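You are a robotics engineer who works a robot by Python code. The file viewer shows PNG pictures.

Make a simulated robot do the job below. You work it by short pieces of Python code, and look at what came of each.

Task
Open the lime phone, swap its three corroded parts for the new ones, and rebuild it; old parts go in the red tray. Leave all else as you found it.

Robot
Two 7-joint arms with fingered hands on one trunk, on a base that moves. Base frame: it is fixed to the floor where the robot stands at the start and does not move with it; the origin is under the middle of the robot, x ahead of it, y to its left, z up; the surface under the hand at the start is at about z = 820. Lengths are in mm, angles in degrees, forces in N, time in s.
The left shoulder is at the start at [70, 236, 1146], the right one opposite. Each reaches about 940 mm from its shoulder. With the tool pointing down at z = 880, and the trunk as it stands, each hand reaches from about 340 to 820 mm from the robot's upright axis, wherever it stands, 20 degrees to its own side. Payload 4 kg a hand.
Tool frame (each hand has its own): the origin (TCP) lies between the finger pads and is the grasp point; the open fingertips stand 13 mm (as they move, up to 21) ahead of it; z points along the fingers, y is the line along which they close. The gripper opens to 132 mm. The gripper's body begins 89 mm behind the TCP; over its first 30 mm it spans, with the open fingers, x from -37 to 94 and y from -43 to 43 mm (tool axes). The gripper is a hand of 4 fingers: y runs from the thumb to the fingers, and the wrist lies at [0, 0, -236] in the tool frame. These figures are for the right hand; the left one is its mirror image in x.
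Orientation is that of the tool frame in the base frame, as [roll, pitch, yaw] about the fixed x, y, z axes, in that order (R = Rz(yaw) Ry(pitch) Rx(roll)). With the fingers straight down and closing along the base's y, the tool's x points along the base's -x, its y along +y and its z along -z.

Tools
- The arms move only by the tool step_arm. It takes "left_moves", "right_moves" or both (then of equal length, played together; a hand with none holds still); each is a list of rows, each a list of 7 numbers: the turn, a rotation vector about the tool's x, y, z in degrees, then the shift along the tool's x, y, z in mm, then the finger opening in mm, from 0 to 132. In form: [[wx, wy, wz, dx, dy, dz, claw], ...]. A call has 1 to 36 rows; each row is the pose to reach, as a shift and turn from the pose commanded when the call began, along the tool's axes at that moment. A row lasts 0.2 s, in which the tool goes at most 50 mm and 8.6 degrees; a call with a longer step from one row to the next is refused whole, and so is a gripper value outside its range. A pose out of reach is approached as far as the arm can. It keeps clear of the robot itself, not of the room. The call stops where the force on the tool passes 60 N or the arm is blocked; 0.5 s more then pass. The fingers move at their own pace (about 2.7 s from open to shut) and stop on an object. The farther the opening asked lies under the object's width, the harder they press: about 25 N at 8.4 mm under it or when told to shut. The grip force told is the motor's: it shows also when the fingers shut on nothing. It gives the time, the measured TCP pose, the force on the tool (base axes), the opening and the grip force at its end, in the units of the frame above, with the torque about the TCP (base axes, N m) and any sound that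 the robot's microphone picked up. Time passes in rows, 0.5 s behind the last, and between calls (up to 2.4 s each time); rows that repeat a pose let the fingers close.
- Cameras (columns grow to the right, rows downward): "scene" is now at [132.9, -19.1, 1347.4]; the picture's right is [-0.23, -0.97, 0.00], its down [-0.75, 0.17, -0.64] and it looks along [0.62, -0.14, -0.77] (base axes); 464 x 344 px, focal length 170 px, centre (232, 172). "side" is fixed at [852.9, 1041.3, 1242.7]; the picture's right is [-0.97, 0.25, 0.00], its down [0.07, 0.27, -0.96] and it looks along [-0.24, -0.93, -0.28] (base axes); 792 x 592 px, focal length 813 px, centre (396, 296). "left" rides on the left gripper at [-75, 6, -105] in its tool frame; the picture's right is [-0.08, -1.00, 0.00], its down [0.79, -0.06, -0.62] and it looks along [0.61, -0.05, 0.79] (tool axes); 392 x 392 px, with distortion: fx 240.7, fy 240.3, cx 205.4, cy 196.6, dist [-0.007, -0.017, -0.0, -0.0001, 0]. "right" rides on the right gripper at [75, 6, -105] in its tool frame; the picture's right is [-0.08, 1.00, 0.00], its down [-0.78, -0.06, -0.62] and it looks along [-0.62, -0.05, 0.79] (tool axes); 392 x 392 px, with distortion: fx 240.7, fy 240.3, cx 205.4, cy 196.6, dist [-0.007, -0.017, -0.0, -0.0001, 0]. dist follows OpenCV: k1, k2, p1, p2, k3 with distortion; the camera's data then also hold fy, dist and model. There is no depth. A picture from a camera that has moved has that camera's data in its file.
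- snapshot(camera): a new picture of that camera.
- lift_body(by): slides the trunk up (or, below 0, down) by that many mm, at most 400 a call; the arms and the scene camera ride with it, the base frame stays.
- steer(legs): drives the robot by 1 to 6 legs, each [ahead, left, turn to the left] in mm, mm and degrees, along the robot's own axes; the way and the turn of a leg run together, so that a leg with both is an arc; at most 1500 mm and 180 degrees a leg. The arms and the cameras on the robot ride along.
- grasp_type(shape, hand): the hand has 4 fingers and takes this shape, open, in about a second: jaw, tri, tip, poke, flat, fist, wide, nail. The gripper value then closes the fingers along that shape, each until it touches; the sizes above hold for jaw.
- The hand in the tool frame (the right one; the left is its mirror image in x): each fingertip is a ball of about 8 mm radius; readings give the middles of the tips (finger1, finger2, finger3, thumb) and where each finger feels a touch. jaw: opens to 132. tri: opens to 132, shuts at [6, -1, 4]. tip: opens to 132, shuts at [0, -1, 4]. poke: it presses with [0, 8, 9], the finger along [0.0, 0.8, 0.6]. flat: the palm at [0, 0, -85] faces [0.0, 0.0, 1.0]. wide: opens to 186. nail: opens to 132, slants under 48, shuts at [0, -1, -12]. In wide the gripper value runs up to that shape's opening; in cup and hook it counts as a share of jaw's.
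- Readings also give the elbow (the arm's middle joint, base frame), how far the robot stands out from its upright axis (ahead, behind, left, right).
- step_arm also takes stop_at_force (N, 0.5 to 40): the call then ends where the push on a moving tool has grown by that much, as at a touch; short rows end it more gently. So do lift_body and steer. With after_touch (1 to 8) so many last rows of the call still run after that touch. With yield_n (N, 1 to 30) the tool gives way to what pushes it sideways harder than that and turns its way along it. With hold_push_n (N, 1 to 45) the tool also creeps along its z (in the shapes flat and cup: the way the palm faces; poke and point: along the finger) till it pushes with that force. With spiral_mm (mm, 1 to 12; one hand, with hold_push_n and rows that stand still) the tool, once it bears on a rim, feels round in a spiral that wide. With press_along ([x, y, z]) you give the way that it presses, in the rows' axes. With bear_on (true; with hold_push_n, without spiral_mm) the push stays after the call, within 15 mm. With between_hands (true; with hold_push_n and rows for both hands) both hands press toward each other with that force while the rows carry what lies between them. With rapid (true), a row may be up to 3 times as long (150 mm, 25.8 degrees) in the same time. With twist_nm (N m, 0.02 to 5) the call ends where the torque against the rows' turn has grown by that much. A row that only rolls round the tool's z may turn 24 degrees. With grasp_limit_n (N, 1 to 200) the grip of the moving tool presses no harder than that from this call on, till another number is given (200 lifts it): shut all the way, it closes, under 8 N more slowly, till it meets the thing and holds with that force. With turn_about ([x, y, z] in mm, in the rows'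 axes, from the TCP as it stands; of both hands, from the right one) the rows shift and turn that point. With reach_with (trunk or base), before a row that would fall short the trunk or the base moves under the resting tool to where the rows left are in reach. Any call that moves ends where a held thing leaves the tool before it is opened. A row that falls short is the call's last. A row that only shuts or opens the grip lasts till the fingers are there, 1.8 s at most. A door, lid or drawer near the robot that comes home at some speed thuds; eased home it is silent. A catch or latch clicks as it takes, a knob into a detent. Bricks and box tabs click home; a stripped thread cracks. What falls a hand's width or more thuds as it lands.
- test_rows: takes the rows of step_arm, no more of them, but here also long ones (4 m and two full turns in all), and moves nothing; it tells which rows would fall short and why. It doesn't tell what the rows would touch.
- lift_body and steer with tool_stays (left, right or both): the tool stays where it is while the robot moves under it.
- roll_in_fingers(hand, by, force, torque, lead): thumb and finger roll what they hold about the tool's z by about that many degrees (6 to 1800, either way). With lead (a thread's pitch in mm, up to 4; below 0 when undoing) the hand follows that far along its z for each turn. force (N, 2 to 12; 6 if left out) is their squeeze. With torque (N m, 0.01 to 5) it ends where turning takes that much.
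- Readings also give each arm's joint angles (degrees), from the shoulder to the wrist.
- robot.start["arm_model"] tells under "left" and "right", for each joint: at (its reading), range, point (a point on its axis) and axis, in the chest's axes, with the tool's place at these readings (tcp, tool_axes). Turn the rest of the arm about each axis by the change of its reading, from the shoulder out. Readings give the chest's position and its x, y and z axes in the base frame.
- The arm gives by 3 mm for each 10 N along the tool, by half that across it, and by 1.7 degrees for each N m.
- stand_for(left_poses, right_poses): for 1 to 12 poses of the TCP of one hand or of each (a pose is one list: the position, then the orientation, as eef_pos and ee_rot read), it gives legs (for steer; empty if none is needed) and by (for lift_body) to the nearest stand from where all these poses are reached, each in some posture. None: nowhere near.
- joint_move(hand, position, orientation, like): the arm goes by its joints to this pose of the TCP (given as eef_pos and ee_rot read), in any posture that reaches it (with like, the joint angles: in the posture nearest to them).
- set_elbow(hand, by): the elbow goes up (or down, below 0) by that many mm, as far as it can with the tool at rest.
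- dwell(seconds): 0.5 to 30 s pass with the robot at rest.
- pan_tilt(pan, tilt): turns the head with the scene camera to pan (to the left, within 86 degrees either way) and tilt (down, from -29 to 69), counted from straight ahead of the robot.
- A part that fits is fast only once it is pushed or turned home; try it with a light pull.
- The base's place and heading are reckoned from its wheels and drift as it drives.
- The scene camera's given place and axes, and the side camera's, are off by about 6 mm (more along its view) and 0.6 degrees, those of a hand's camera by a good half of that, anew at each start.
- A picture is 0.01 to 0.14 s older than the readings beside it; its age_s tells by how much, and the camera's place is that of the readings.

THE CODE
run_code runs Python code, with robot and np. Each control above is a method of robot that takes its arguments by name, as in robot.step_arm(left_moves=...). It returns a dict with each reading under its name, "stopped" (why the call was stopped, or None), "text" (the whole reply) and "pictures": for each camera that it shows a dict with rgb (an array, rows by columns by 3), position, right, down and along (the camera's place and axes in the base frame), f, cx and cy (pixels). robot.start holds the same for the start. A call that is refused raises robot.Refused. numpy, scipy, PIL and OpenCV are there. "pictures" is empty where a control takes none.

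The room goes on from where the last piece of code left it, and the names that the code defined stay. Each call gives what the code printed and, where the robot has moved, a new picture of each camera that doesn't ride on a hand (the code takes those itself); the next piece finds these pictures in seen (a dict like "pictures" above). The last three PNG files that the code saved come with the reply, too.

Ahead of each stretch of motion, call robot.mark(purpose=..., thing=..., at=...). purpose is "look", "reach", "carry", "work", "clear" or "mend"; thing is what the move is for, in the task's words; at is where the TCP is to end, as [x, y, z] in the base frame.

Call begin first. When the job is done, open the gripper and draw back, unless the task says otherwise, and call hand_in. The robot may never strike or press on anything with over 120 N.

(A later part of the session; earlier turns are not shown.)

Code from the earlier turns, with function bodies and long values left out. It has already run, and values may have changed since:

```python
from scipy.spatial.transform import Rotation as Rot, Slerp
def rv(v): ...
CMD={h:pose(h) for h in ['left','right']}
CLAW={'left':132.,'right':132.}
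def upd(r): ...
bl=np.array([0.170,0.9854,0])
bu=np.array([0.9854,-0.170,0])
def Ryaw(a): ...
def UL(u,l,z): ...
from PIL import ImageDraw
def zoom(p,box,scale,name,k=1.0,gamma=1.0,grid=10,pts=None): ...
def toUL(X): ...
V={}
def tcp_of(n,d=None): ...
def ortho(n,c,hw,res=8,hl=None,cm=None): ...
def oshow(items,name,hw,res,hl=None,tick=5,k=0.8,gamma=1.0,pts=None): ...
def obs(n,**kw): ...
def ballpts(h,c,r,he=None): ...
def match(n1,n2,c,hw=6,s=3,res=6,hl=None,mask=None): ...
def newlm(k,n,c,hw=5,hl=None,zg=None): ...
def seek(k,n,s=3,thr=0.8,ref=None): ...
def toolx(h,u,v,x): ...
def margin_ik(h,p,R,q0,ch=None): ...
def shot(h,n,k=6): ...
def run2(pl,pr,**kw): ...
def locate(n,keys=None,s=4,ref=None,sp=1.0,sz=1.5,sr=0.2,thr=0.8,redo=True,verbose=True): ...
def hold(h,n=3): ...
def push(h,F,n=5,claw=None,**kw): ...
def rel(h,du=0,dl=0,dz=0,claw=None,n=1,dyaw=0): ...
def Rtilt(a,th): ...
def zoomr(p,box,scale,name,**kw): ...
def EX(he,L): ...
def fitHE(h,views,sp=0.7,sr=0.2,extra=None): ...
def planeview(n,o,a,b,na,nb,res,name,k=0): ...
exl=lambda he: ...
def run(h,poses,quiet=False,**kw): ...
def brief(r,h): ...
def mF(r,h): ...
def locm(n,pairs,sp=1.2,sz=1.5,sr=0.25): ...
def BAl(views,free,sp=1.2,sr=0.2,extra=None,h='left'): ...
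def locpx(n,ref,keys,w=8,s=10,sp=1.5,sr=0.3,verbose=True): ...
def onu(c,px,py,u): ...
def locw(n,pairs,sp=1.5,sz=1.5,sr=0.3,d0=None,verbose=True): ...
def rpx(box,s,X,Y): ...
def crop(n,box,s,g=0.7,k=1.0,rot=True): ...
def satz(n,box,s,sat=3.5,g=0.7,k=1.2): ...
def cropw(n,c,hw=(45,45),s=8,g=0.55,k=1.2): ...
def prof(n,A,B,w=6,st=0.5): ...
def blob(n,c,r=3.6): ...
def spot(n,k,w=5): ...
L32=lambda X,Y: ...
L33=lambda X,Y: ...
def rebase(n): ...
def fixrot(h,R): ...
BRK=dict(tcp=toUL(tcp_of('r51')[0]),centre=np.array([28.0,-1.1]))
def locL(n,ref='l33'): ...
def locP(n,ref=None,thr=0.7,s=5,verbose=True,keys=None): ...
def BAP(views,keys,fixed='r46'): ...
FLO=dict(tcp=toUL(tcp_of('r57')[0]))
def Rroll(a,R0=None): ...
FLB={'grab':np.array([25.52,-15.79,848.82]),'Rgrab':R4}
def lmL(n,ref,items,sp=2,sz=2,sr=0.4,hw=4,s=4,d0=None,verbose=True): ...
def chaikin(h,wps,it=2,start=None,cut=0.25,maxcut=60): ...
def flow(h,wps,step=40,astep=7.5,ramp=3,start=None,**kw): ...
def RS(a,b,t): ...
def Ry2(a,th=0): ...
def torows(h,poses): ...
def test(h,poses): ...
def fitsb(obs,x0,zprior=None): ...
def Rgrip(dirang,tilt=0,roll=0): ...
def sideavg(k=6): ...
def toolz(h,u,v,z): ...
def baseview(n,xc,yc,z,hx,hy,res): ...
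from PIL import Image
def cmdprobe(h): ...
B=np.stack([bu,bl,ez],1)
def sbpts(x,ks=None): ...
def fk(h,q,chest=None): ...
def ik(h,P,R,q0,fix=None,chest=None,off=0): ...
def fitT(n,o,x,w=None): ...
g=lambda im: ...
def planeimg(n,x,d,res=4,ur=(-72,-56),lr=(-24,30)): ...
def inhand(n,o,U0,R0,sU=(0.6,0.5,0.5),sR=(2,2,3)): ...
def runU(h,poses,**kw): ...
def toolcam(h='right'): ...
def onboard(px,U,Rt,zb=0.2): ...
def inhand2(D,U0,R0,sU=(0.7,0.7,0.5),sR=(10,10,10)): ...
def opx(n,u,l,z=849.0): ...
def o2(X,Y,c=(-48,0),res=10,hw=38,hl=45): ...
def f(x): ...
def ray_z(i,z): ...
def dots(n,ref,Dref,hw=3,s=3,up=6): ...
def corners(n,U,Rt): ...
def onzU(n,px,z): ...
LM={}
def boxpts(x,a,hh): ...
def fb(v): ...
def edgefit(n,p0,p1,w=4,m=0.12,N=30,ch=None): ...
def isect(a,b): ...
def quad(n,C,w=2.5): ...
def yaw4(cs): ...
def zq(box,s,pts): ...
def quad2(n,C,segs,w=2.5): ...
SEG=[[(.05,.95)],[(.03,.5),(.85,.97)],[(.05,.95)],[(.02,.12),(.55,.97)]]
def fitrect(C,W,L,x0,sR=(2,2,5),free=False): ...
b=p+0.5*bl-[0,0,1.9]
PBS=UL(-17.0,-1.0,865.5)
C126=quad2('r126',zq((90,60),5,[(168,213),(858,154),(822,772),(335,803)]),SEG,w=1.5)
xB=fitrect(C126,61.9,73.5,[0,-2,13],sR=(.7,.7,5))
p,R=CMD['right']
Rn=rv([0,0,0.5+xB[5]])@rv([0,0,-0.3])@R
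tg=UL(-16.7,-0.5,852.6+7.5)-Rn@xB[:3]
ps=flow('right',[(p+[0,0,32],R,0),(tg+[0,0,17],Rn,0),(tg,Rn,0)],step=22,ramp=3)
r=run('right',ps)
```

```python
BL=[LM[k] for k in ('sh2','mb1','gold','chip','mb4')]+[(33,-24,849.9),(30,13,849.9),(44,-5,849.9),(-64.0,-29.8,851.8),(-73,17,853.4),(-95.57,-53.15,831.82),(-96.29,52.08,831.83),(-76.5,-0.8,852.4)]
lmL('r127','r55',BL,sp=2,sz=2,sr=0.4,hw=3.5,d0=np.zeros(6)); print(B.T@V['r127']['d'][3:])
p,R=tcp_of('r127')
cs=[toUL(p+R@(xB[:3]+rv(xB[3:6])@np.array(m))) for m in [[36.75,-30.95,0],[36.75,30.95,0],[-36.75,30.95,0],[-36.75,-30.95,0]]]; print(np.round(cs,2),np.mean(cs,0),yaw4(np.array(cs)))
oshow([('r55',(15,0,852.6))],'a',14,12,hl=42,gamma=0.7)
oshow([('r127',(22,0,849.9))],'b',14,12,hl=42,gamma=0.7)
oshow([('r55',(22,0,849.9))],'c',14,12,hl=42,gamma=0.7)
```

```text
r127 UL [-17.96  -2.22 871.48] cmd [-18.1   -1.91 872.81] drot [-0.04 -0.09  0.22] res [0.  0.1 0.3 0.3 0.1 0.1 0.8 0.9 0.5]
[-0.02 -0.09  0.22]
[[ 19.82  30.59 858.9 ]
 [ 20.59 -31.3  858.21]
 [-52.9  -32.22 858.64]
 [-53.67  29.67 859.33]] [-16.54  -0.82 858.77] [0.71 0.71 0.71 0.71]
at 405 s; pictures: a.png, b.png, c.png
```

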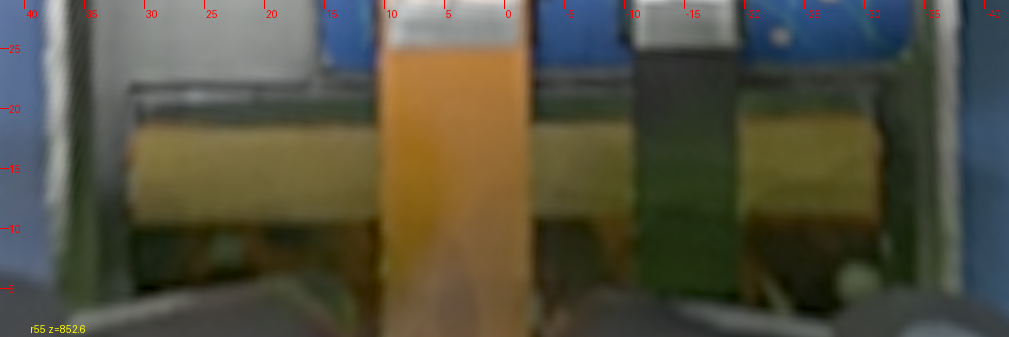

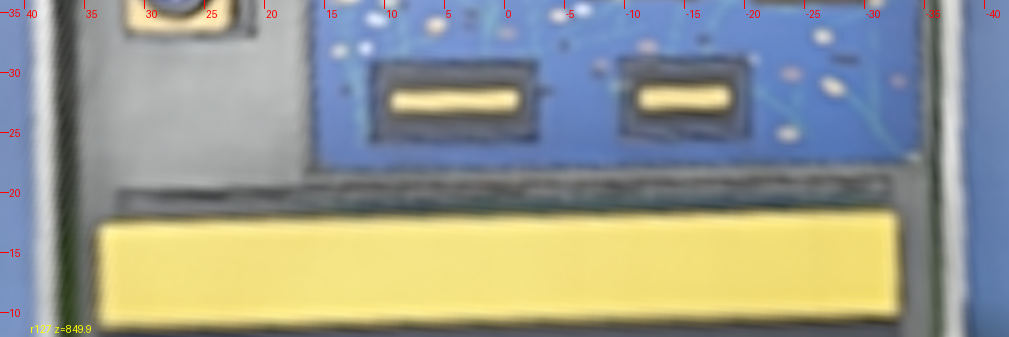

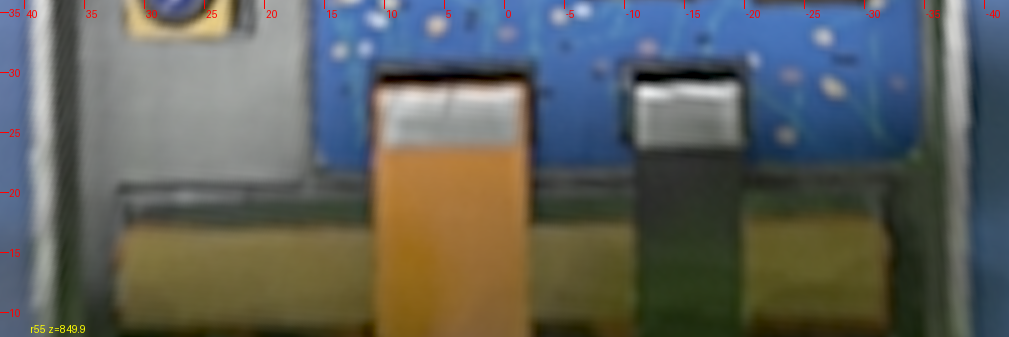

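```python
p,R=CMD['right']; b=p-0.85*bu+0.3*bl
r=run('right',[(b-[0,0,z],R,0) for z in (0.7,2,3.2,4.0,4.0,4.0)])
shot('right','r128',k=10); zoom('r128',(90,50,310,250),5,'a',gamma=0.7)
lmL('r128','r127',BL,sp=2,sz=2,sr=0.4,hw=3.5)
C128=quad2('r128',C126,SEG,w=1.5); xB2=fitrect(C128,61.9,73.5,[0,-2,13],sR=(.7,.7,5))
def batc(n,x):
    p,R=tcp_of(n); cs=[toUL(p+R@(x[:3]+rv(x[3:6])@np.array(m))) for m in [[36.75,-30.95,0],[36.75,30.95,0],[-36.75,30.95,0],[-36.75,-30.95,0]]]; print(np.round(cs,2).tolist(),np.mean(cs,0))
batc('r128',xB)
```

```text
right t 406.7 stop None UL [-19.8  -0.8 868.7] cmd [-19.   -1.6 868.8] rot [179.9, -0.2, -9.2] F [-0.1, -0.1, -0.5] w 40.4 g 7.0
    left_mean force: [-0.57, 0.07, 0.1] | right_mean force: [0.44, -0.13, -0.41] | right_touch: [-, [0.2, 30.7, 14.2], -, [0.4, -32.2, 14.0]]
r128 UL [-19.04  -1.55 867.38] cmd [-18.95  -1.61 868.81] drot [-0.09 -0.17  0.2 ] res [0.  0.1 0.1 0.  0.  0.1 0.1 0.  0.4 2.5 0.3 0.2 0.3]
[ 1.48 -1.28 12.42  0.59 -0.92  0.07] res [-0.   0.3  0.2 -0.3 -0.4  0.3  0.2 -0.2]
[[18.78, 31.23, 854.83], [19.52, -30.66, 854.19], [-53.97, -31.54, 854.51], [-54.71, 30.35, 855.14]] [-17.6   -0.16 854.67]
at 407 s; pictures: scene, side, a.png
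```

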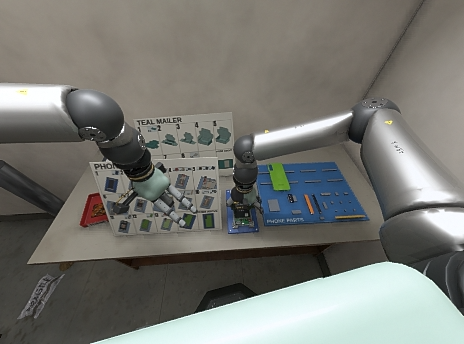

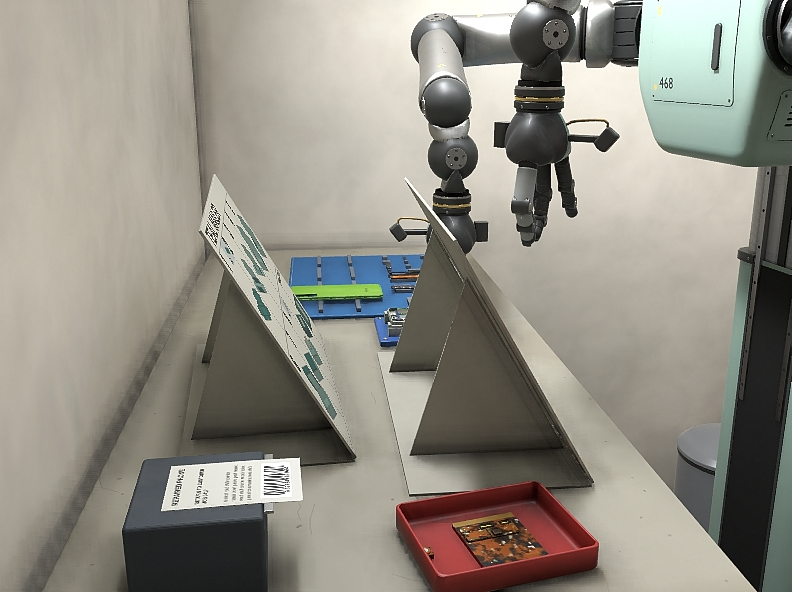

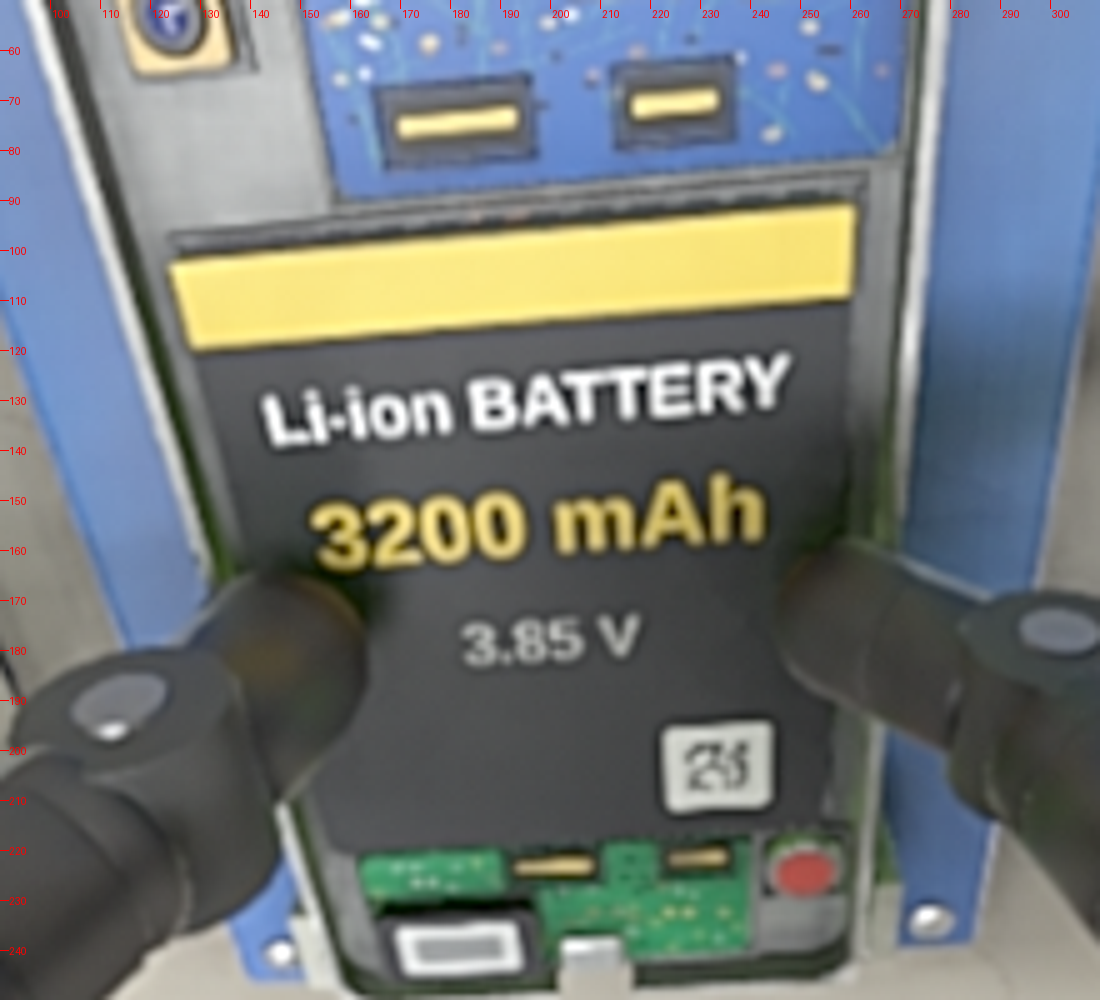

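```python
p,R=CMD['right']; b=p+0.3*bu-0.2*bl
robot.mark(purpose='work',thing='new battery',at=[float(x) for x in UL(-18.8,-1.8,865.3)])
r=run('right',[(b-[0,0,z],R,0) for z in (0.6,1.2,1.8,2.4,3.0,3.6,3.6,3.6)])
shot('right','r129',k=10); zoom('r129',(90,50,310,250),5,'a',gamma=0.7)
lmL('r129','r127',BL,sp=2,sz=2,sr=0.4,hw=3.5)
C129=quad2('r129',C126,SEG,w=1.5); xB2=fitrect(C129,61.9,73.5,[0,-2,13],sR=(.7,.7,5)); batc('r129',xB2); print(r['right_moment'])
```

```text
right t 408.4 stop None UL [-19.4  -1.5 866.3] cmd [-18.7  -1.8 865.2] rot [179.7, -0.2, -9.1] F [-4.2, -1.1, 4.6] w 40.4 g 7.1
    left_mean force: [-0.21, -0.36, -0.05] | right_mean force: [-1.86, -0.91, 4.06] | right_touch: [-, [1.3, 30.7, 13.4], -, [-0.7, -31.5, 14.0]] | heard: snap
r129 UL [-19.13  -1.85 865.71] cmd [-18.65  -1.81 865.21] drot [-0.09 -0.12  0.26] res [0.1 0.  0.1 0.1 0.1 0.1 0.1 0.2 0.3 2.6 0.3 0.2 0.3]
[ 1.4  -1.26 12.49  0.36 -0.76  0.02] res [-0.   0.3  0.2 -0.4 -0.6  0.3  0.3 -0.1]
[[18.55, 30.97, 853.09], [19.5, -30.91, 852.56], [-53.98, -32.05, 853.37], [-54.94, 29.84, 853.9]] [-17.72  -0.54 853.23]
[-0.14, 0.08, -0.03]
at 408 s; pictures: scene, side, a.png
```

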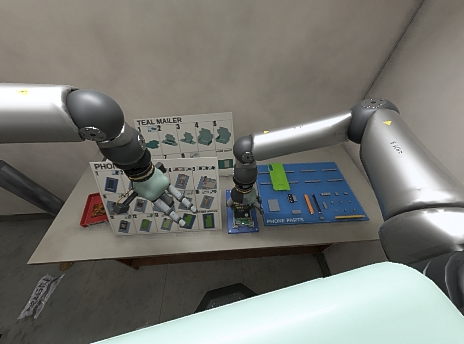

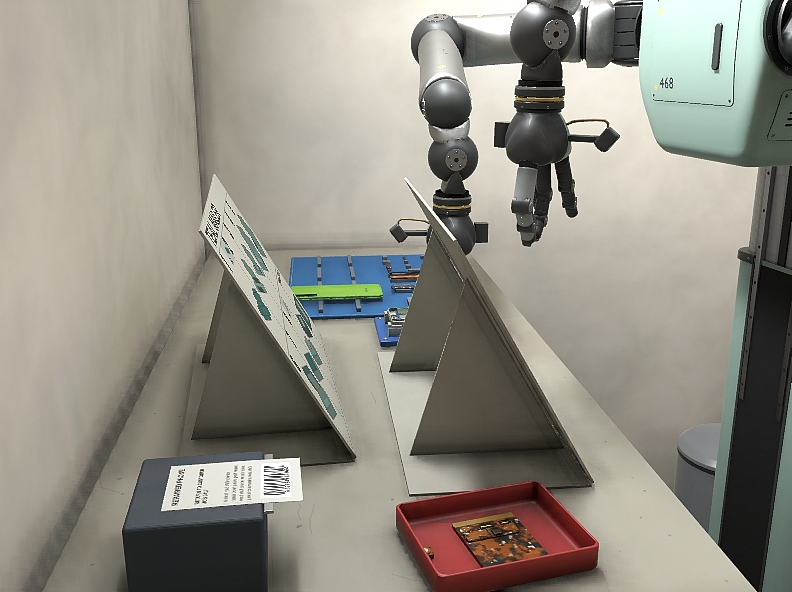

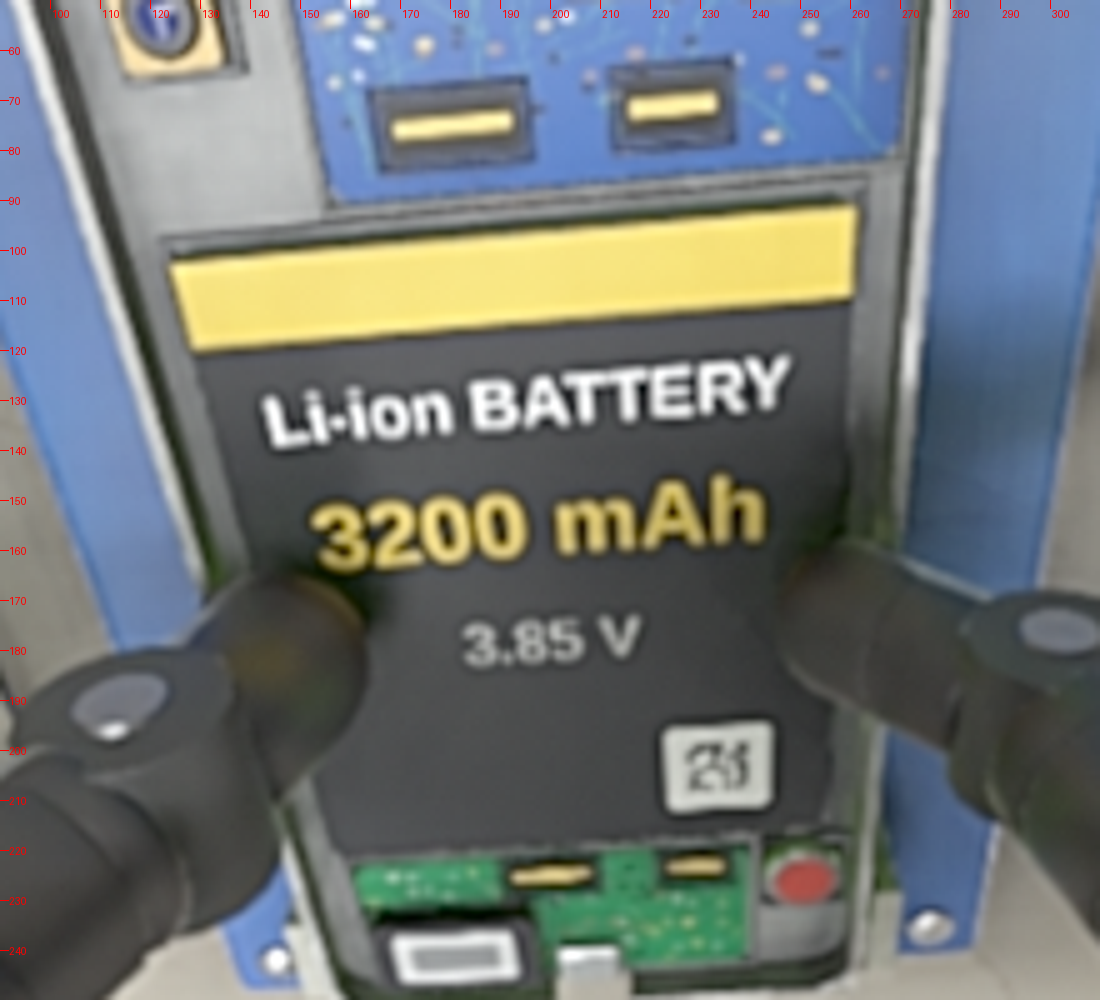

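```python
p,R=CMD['right']; q=p-0.7*bu-0.4*bl+[0,0,2.8]
r=run('right',[(p+(q-p)*t,R,0) for t in (.4,.75,1,1,1,1)])
shot('right','r130',k=8); lmL('r130','r127',BL,sp=2,sz=2,sr=0.4,hw=3.5)
C130=quad2('r130',C126,SEG,w=1.5); xB2=fitrect(C130,61.9,73.5,[0,-2,13],sR=(.7,.7,5)); batc('r130',xB2)
print(FLO,FLB,BRK)
```

```text
right t 409.7 stop None UL [-19.6  -2.  867.4] cmd [-19.4  -2.2 868. ] rot [179.8, -0.2, -9.2] F [-0.3, -0.4, -0.6] w 40.3 g 6.9
    left_mean force: [0.04, -0.15, -0.04] | right_mean force: [-0.2, -0.49, -1.26] | right_touch: [-, [-0.2, 30.9, 14.3], -, [-0.9, -31.9, 13.5]]
r130 UL [-19.17  -1.83 866.03] cmd [-19.35  -2.21 868.01] drot [ 0.04 -0.16  0.23] res [0.1 0.2 0.1 0.  0.2 0.2 0.1 0.2 0.3 1.9 0.6 0.6 0.5]
[ 1.45 -1.24 12.57  0.43 -1.01  0.02] res [-0.   0.3  0.2 -0.3 -0.5  0.3  0.3 -0.2]
[[18.57, 30.99, 853.29], [19.5, -30.9, 852.55], [-53.98, -32.02, 853.65], [-54.91, 29.87, 854.4]] [-17.7   -0.51 853.47]
{'tcp': array([  4.37,   3.78, 849.28]), 'set': array([  46.8, -297.3,  833.2]), 'Rset': array([[ 0.98, -0.18, -0.01],
       [-0.18, -0.98, -0.07],
       [ 0.  ,  0.07, -1.  ]]), 'grab': array([ 25.6 ,   3.9 , 848.75]), 'Rgrab': array([[ 0.99, -0.16, -0.01],
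       [-0.17, -0.98, -0.07],
       [-0.  ,  0.07, -1.  ]])} {'grab': array([ 25.52, -15.79, 848.82]), 'Rgrab': array([[ 0.99, -0.16, -0.01],
       [-0.17, -0.98, -0.07],
       [-0.  ,  0.07, -1.  ]]), 'set': array([  46.6, -331.7,  833.3]), 'Rset': array([[ 0.99, -0.17, -0.  ],
       [-0.17, -0.98, -0.03],
       [ 0.  ,  0.03, -1.  ]])} {'tcp': array([ 28.6 ,  -1.73, 849.35]), 'centre': array([28. , -1.1]), 'set': array([  48.  , -389.97,  834.6 ])}
at 410 s; pictures: scene, side
```

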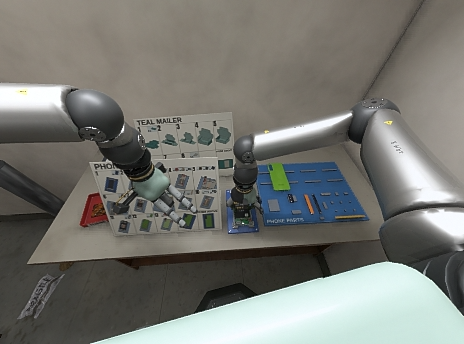

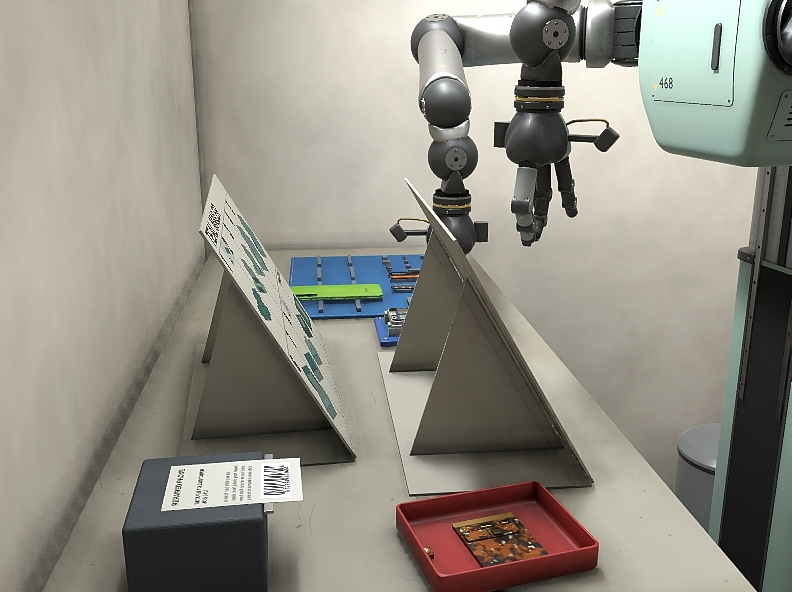

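```python
def montage(ns,box,s,name,gamma=0.7,cols=3):
    ims=[]
    for n in ns:
        zoom(n,box,s,'/tmp/zz',gamma=gamma); im=Image.open('/tmp/zz.png').copy(); ImageDraw.Draw(im).text((30,im.height-14),n,fill='yellow'); ims.append(np.asarray(im))
    while len(ims)%cols: ims.append(np.zeros_like(ims[0]))
    Image.fromarray(np.concatenate([np.concatenate(ims[i:i+cols],1) for i in range(0,len(ims),cols)],0)).save(name+'.png')
montage(['r65','r66','r67','r68','r69','r70'],(160,150,250,300),4,'a',cols=3)
montage(['r71','r72','r73','r74','r75','r76'],(160,150,250,300),4,'b',cols=3)
```

```text
at 410 s; pictures: a.png, zz.png, b.png
```

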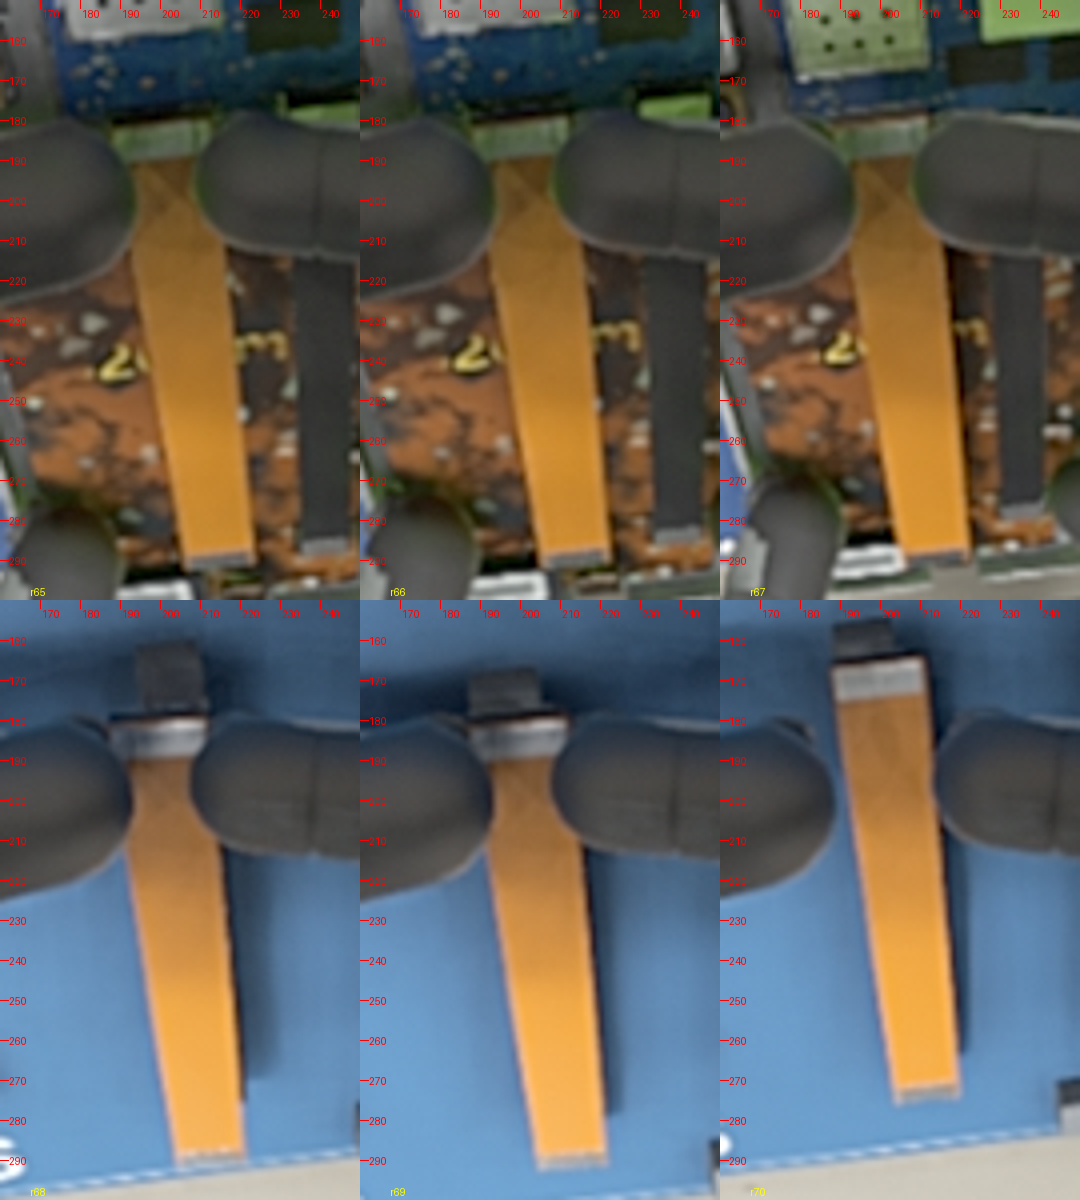

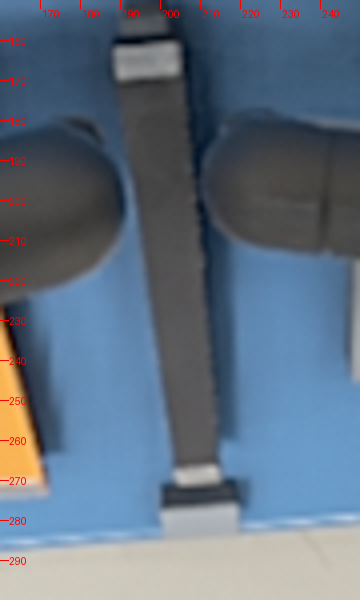

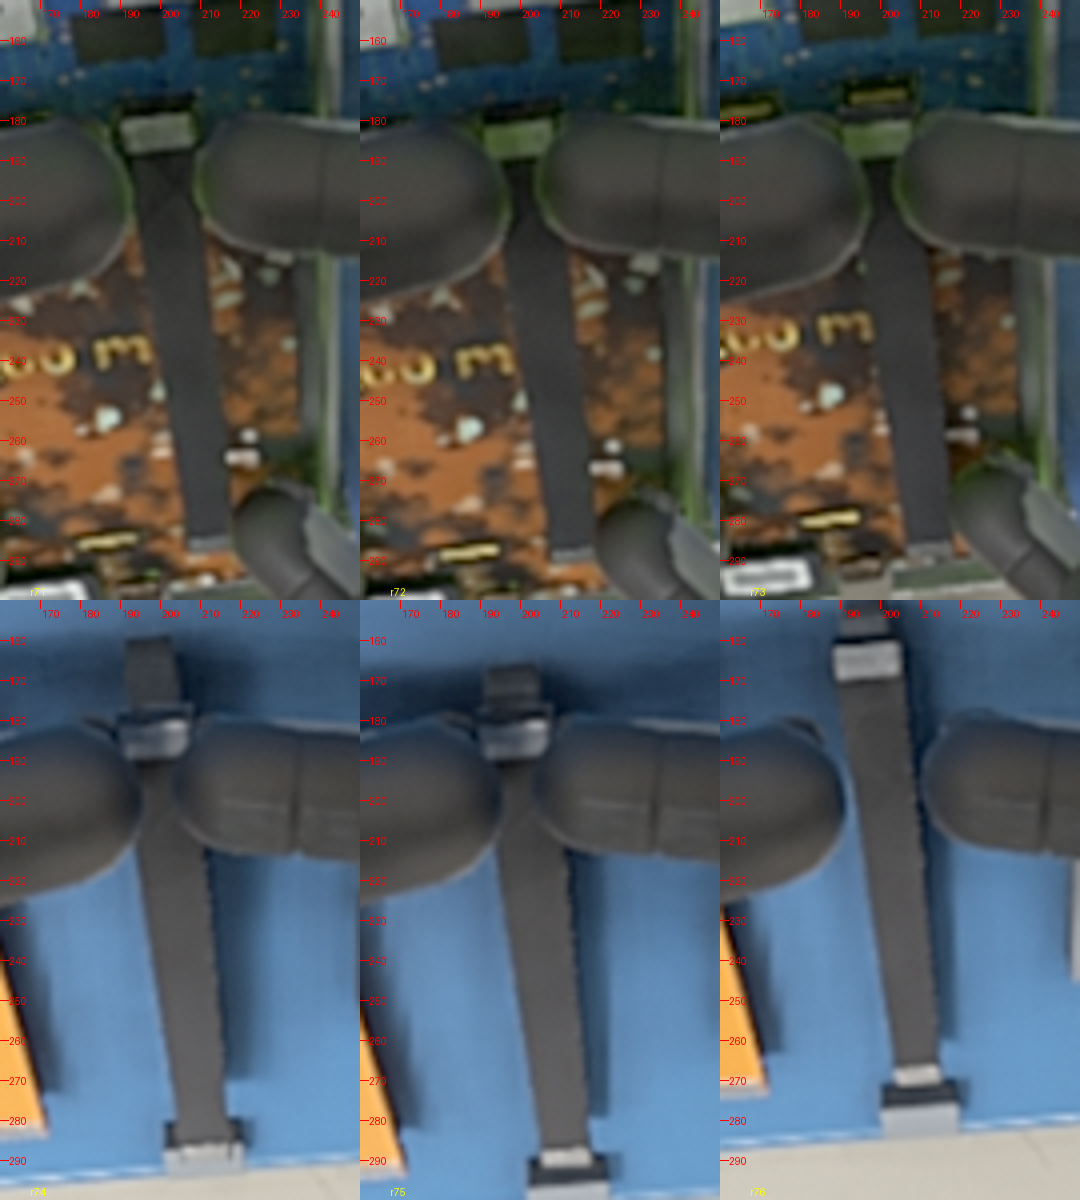

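```python
p,R=CMD['right']; RFo=V['r69']['cmd'][1]
PF=UL(46.8,-297.3,833.2)
robot.mark(purpose='reach',thing='orange flex cable',at=[float(x) for x in PF])
ps=[(p-[0,0,0.4],R,44),(p+[0,0,2],R,44),(p+[0,0,7],R,45)]; CLAW['right']=45
ps+=flow('right',[(p+[0,0,36],R,46),(PF+[0,0,62]+50*bl,RFo,50),(PF+[0,0,50],RFo,50)],step=38,ramp=2,start=(ps[-1][0],R))
r=run('right',ps)
upd(robot.grasp_type(shape='nail',hand='right')); CLAW['right']=132
p,R=CMD['right']; tg=PF+[0,0,9]
ss=np.cumsum([.4,.8,1,1,1,1,1,1,1,1,.7,.3]); ss/=ss[-1]
ps=[(p+(tg-p)*s0,R,max(11,132-10.5*(i+1))) for i,s0 in enumerate(ss)]
r=run('right',ps+[ps[-1]],grasp_limit_n=4)
shot('right','r131',k=8); montage(['r70','r131'],(130,120,280,310),4,'a',cols=2)
print(r['right_fingertips'])
```

```text
right t 413.2 stop None UL [  49.1 -295.9  884. ] cmd [  46.8 -297.3  883.2] rot [175.9, -0.3, -10.1] F [0.3, -1.3, -0.6] w 49.2 g 0.1
right t 417.2 stop None UL [  46.7 -298.1  842.1] cmd [  46.8 -297.3  842.2] rot [175.9, -0.3, -10.1] F [-0.5, 0.5, 0.7] w 14.9 g 0.1
[[23.5, 101.0, -11.8], [-0.2, 11.2, -11.7], [-23.4, 100.7, -10.7], [0.3, -21.7, -12.6]]
at 417 s; pictures: scene, side, zz.png, a.png
```

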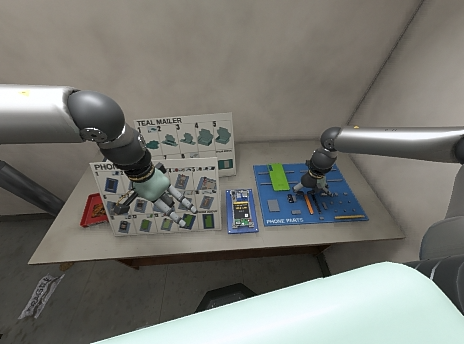

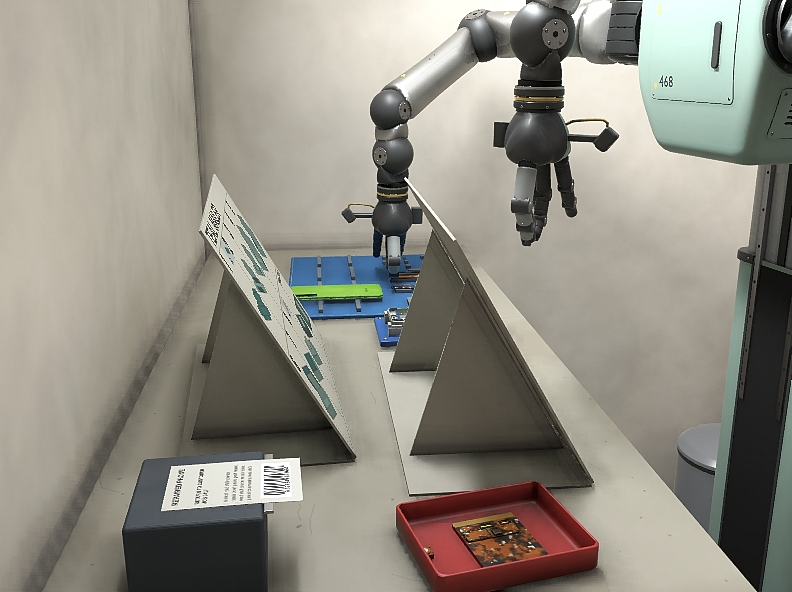

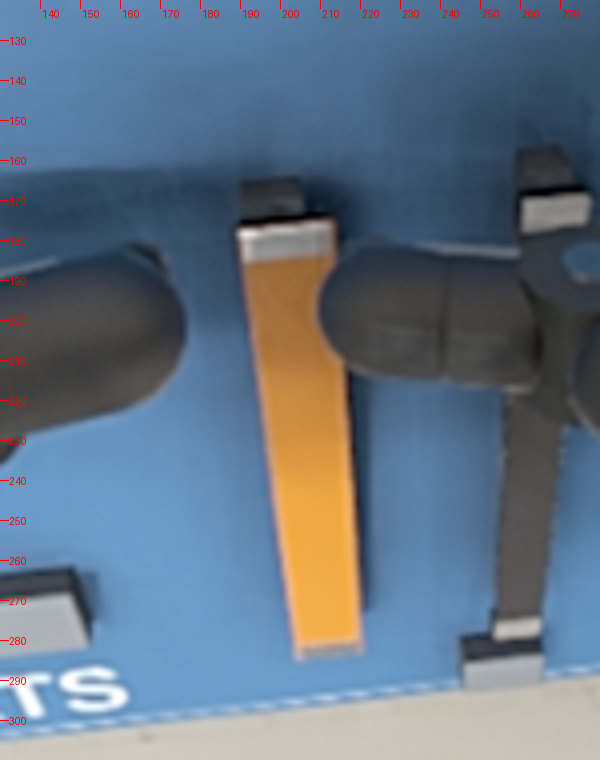

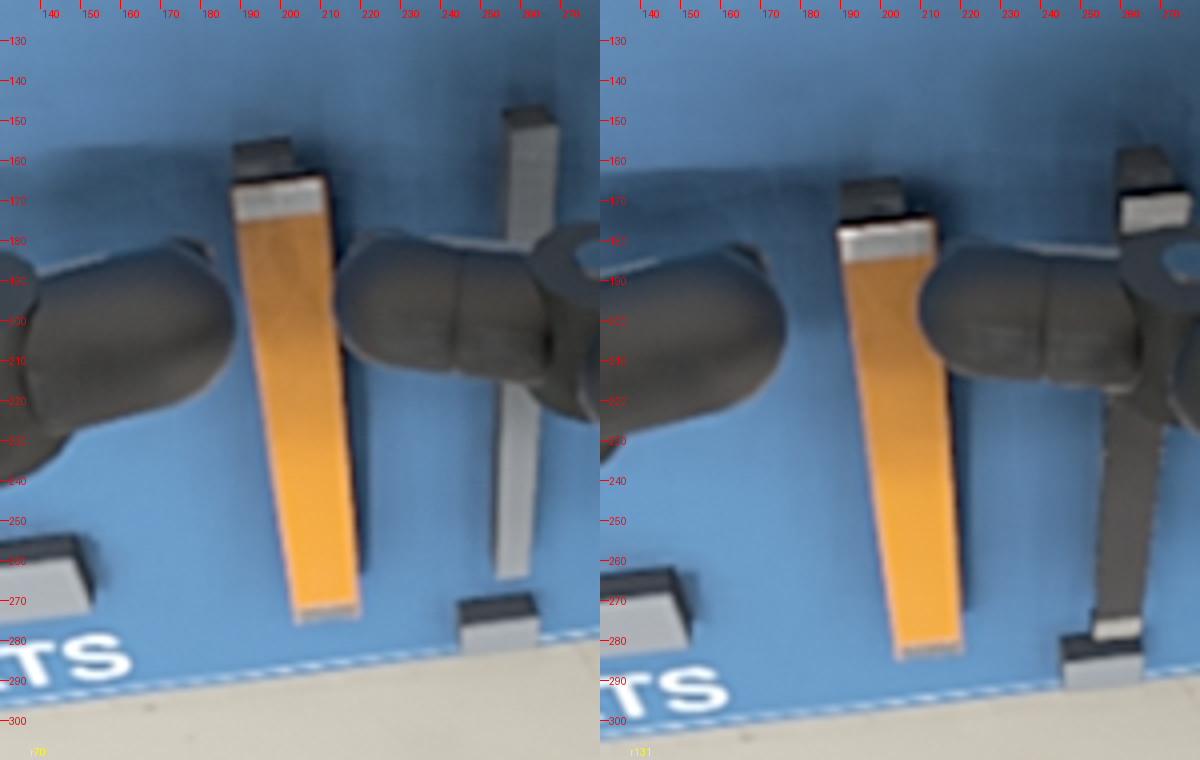

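```python
oshow([('r70',(10,-290,835)),('r131',(10,-290,835))],'a',85,3.5,hl=80,gamma=0.7,tick=10)
montage(['r69','r131'],(0,0,392,392),2,'b',cols=2)
```

```text
at 417 s; pictures: a.png, zz.png, b.png
```

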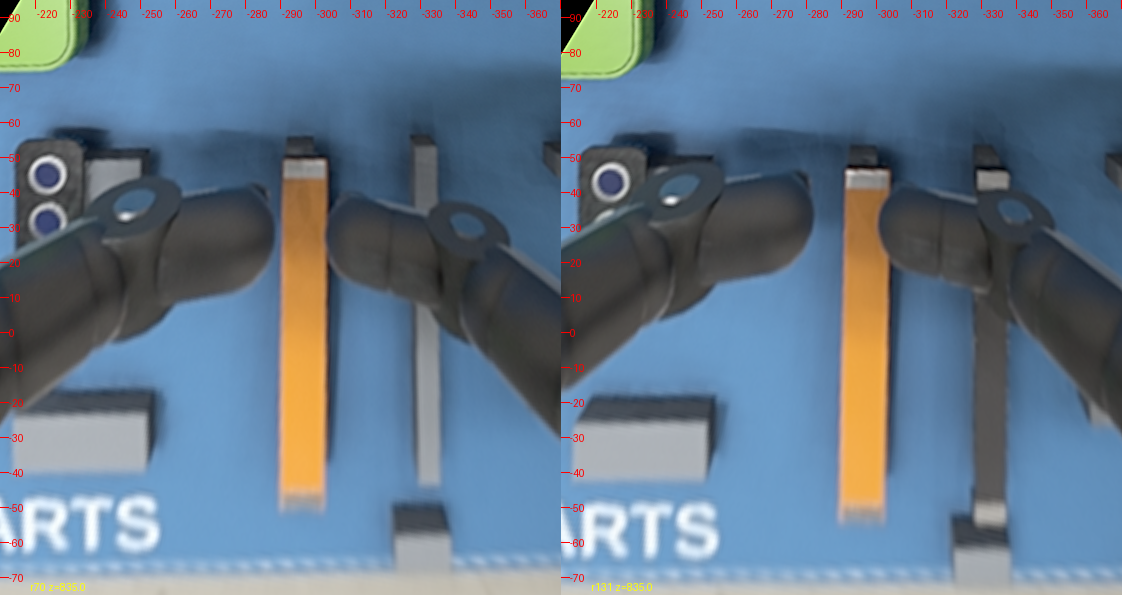

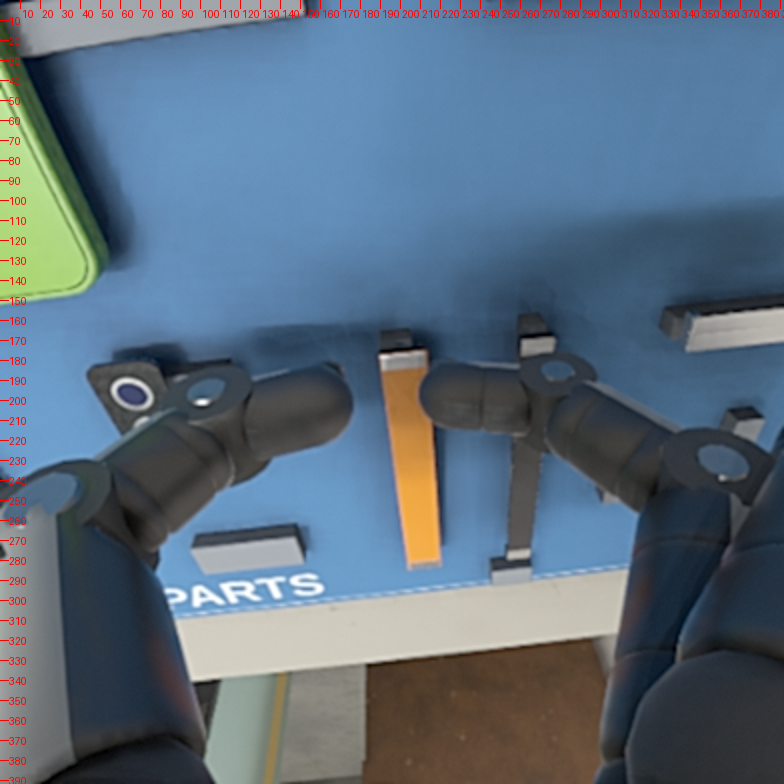

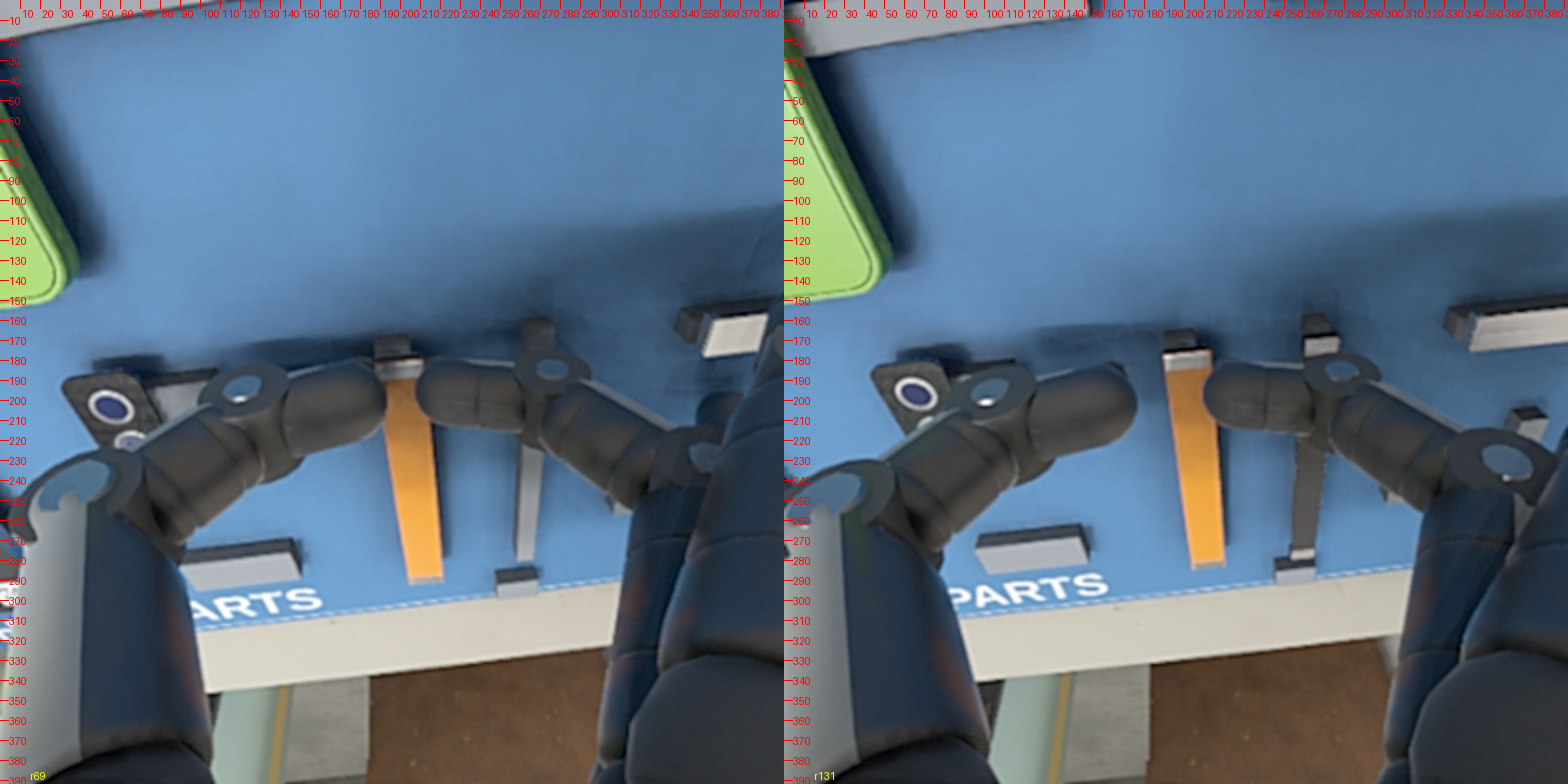

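```python
def itemsfrom(n,pxz): return [tuple(onzU(n,np.array(p,float),z))+(z,) for p,z in pxz]
MF=itemsfrom('r69',[((55,204),838.5),((33,188),837.5),((28,142),842),((146,276),835),((149,286),835),((100,290),835),((150,301),827),((125,302),827),((249,285),835),((268,284),835),((340,157),827),((353,176),838),((196,169),827),((268,160),827)])
V['r69']['d']=np.zeros(6)
lmL('r70','r69',MF,sp=2,sz=2,sr=0.3,hw=3.5,s=4,d0=np.zeros(6))
lmL('r131','r69',MF,sp=3,sz=2,sr=0.3,hw=3.5,s=5,d0=np.zeros(6))
# flex shift since set-down
for c in itemsfrom('r69',[((199,183),837),((212,289),837)]): print(np.round(c,1),match('r69','r131',np.array(c),4,2,hl=8), match('r70','r131',np.array(c),4,2,hl=8))
```

```text
r70 UL [  47.09 -297.12  847.05] cmd [  46.8  -297.27  848.  ] drot [ 0.06 -0.1  -0.09] res [0.1 0.1 0.2 0.2 0.3 0.2 0.3 0.3 0.8 0.8 0.3 0.3 0.4 1.2]
r131 UL [  49.94 -296.45  841.32] cmd [  46.8  -297.27  842.2 ] drot [ 0.11 -0.24  0.57] res [0.1 0.3 0.1 0.2 0.1 0.4 0.2 0.2 0.5 0.6 0.5 0.4 0.5]
[  49.8 -296.1  837. ] (array([  50.16, -295.45,  837.  ]), 0.7352868318557739) (array([  49.97, -295.59,  837.  ]), 0.9270294904708862)
[ -42.7 -295.3  837. ] (array([ -41.71, -295.24,  837.  ]), 0.987637460231781) (array([ -42.96, -295.3 ,  837.  ]), 0.994780421257019)
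at 417 s; pictures: none, as the robot has not moved
```

```python
p,R=CMD['right']; Rn=rv([0,0,-0.3])@R; b=p-3.05*bu-0.35*bl
r=run('right',[(p+(b-p)*.6-[0,0,1],Rn,11),(b-[0,0,3],Rn,11),(b-[0,0,5],Rn,11),(b-[0,0,6],Rn,11),(b-[0,0,6],Rn,11)],grasp_limit_n=8)
shot('right','r132',k=8); montage(['r69','r132'],(160,150,240,220),8,'a',cols=2)
lmL('r132','r69',MF,sp=3,sz=2,sr=0.3,hw=3.5,s=4,d0=V['r131']['d'])
print(r['right_fingertips'])
```

```text
right t 418.3 stop None UL [  44.3 -298.2  836.5] cmd [  43.7 -297.6  836.2] rot [176.0, -0.3, -10.6] F [-1.0, 0.9, 0.3] w 11.5 g 0.0
r132 UL [  46.38 -297.82  835.39] cmd [  43.75 -297.62  836.2 ] drot [ 0.37 -0.42  0.19] res [0.2 0.1 0.3 0.1 0.1 0.1 0.6 0.3 0.2 1.6 0.2 0.8 0.7 0.4]
[[23.5, 101.0, -11.8], [-0.1, 13.5, -10.8], [-22.8, 103.3, -12.0], [-0.3, -14.4, -13.1]]
at 418 s; pictures: scene, side, zz.png, a.png
```

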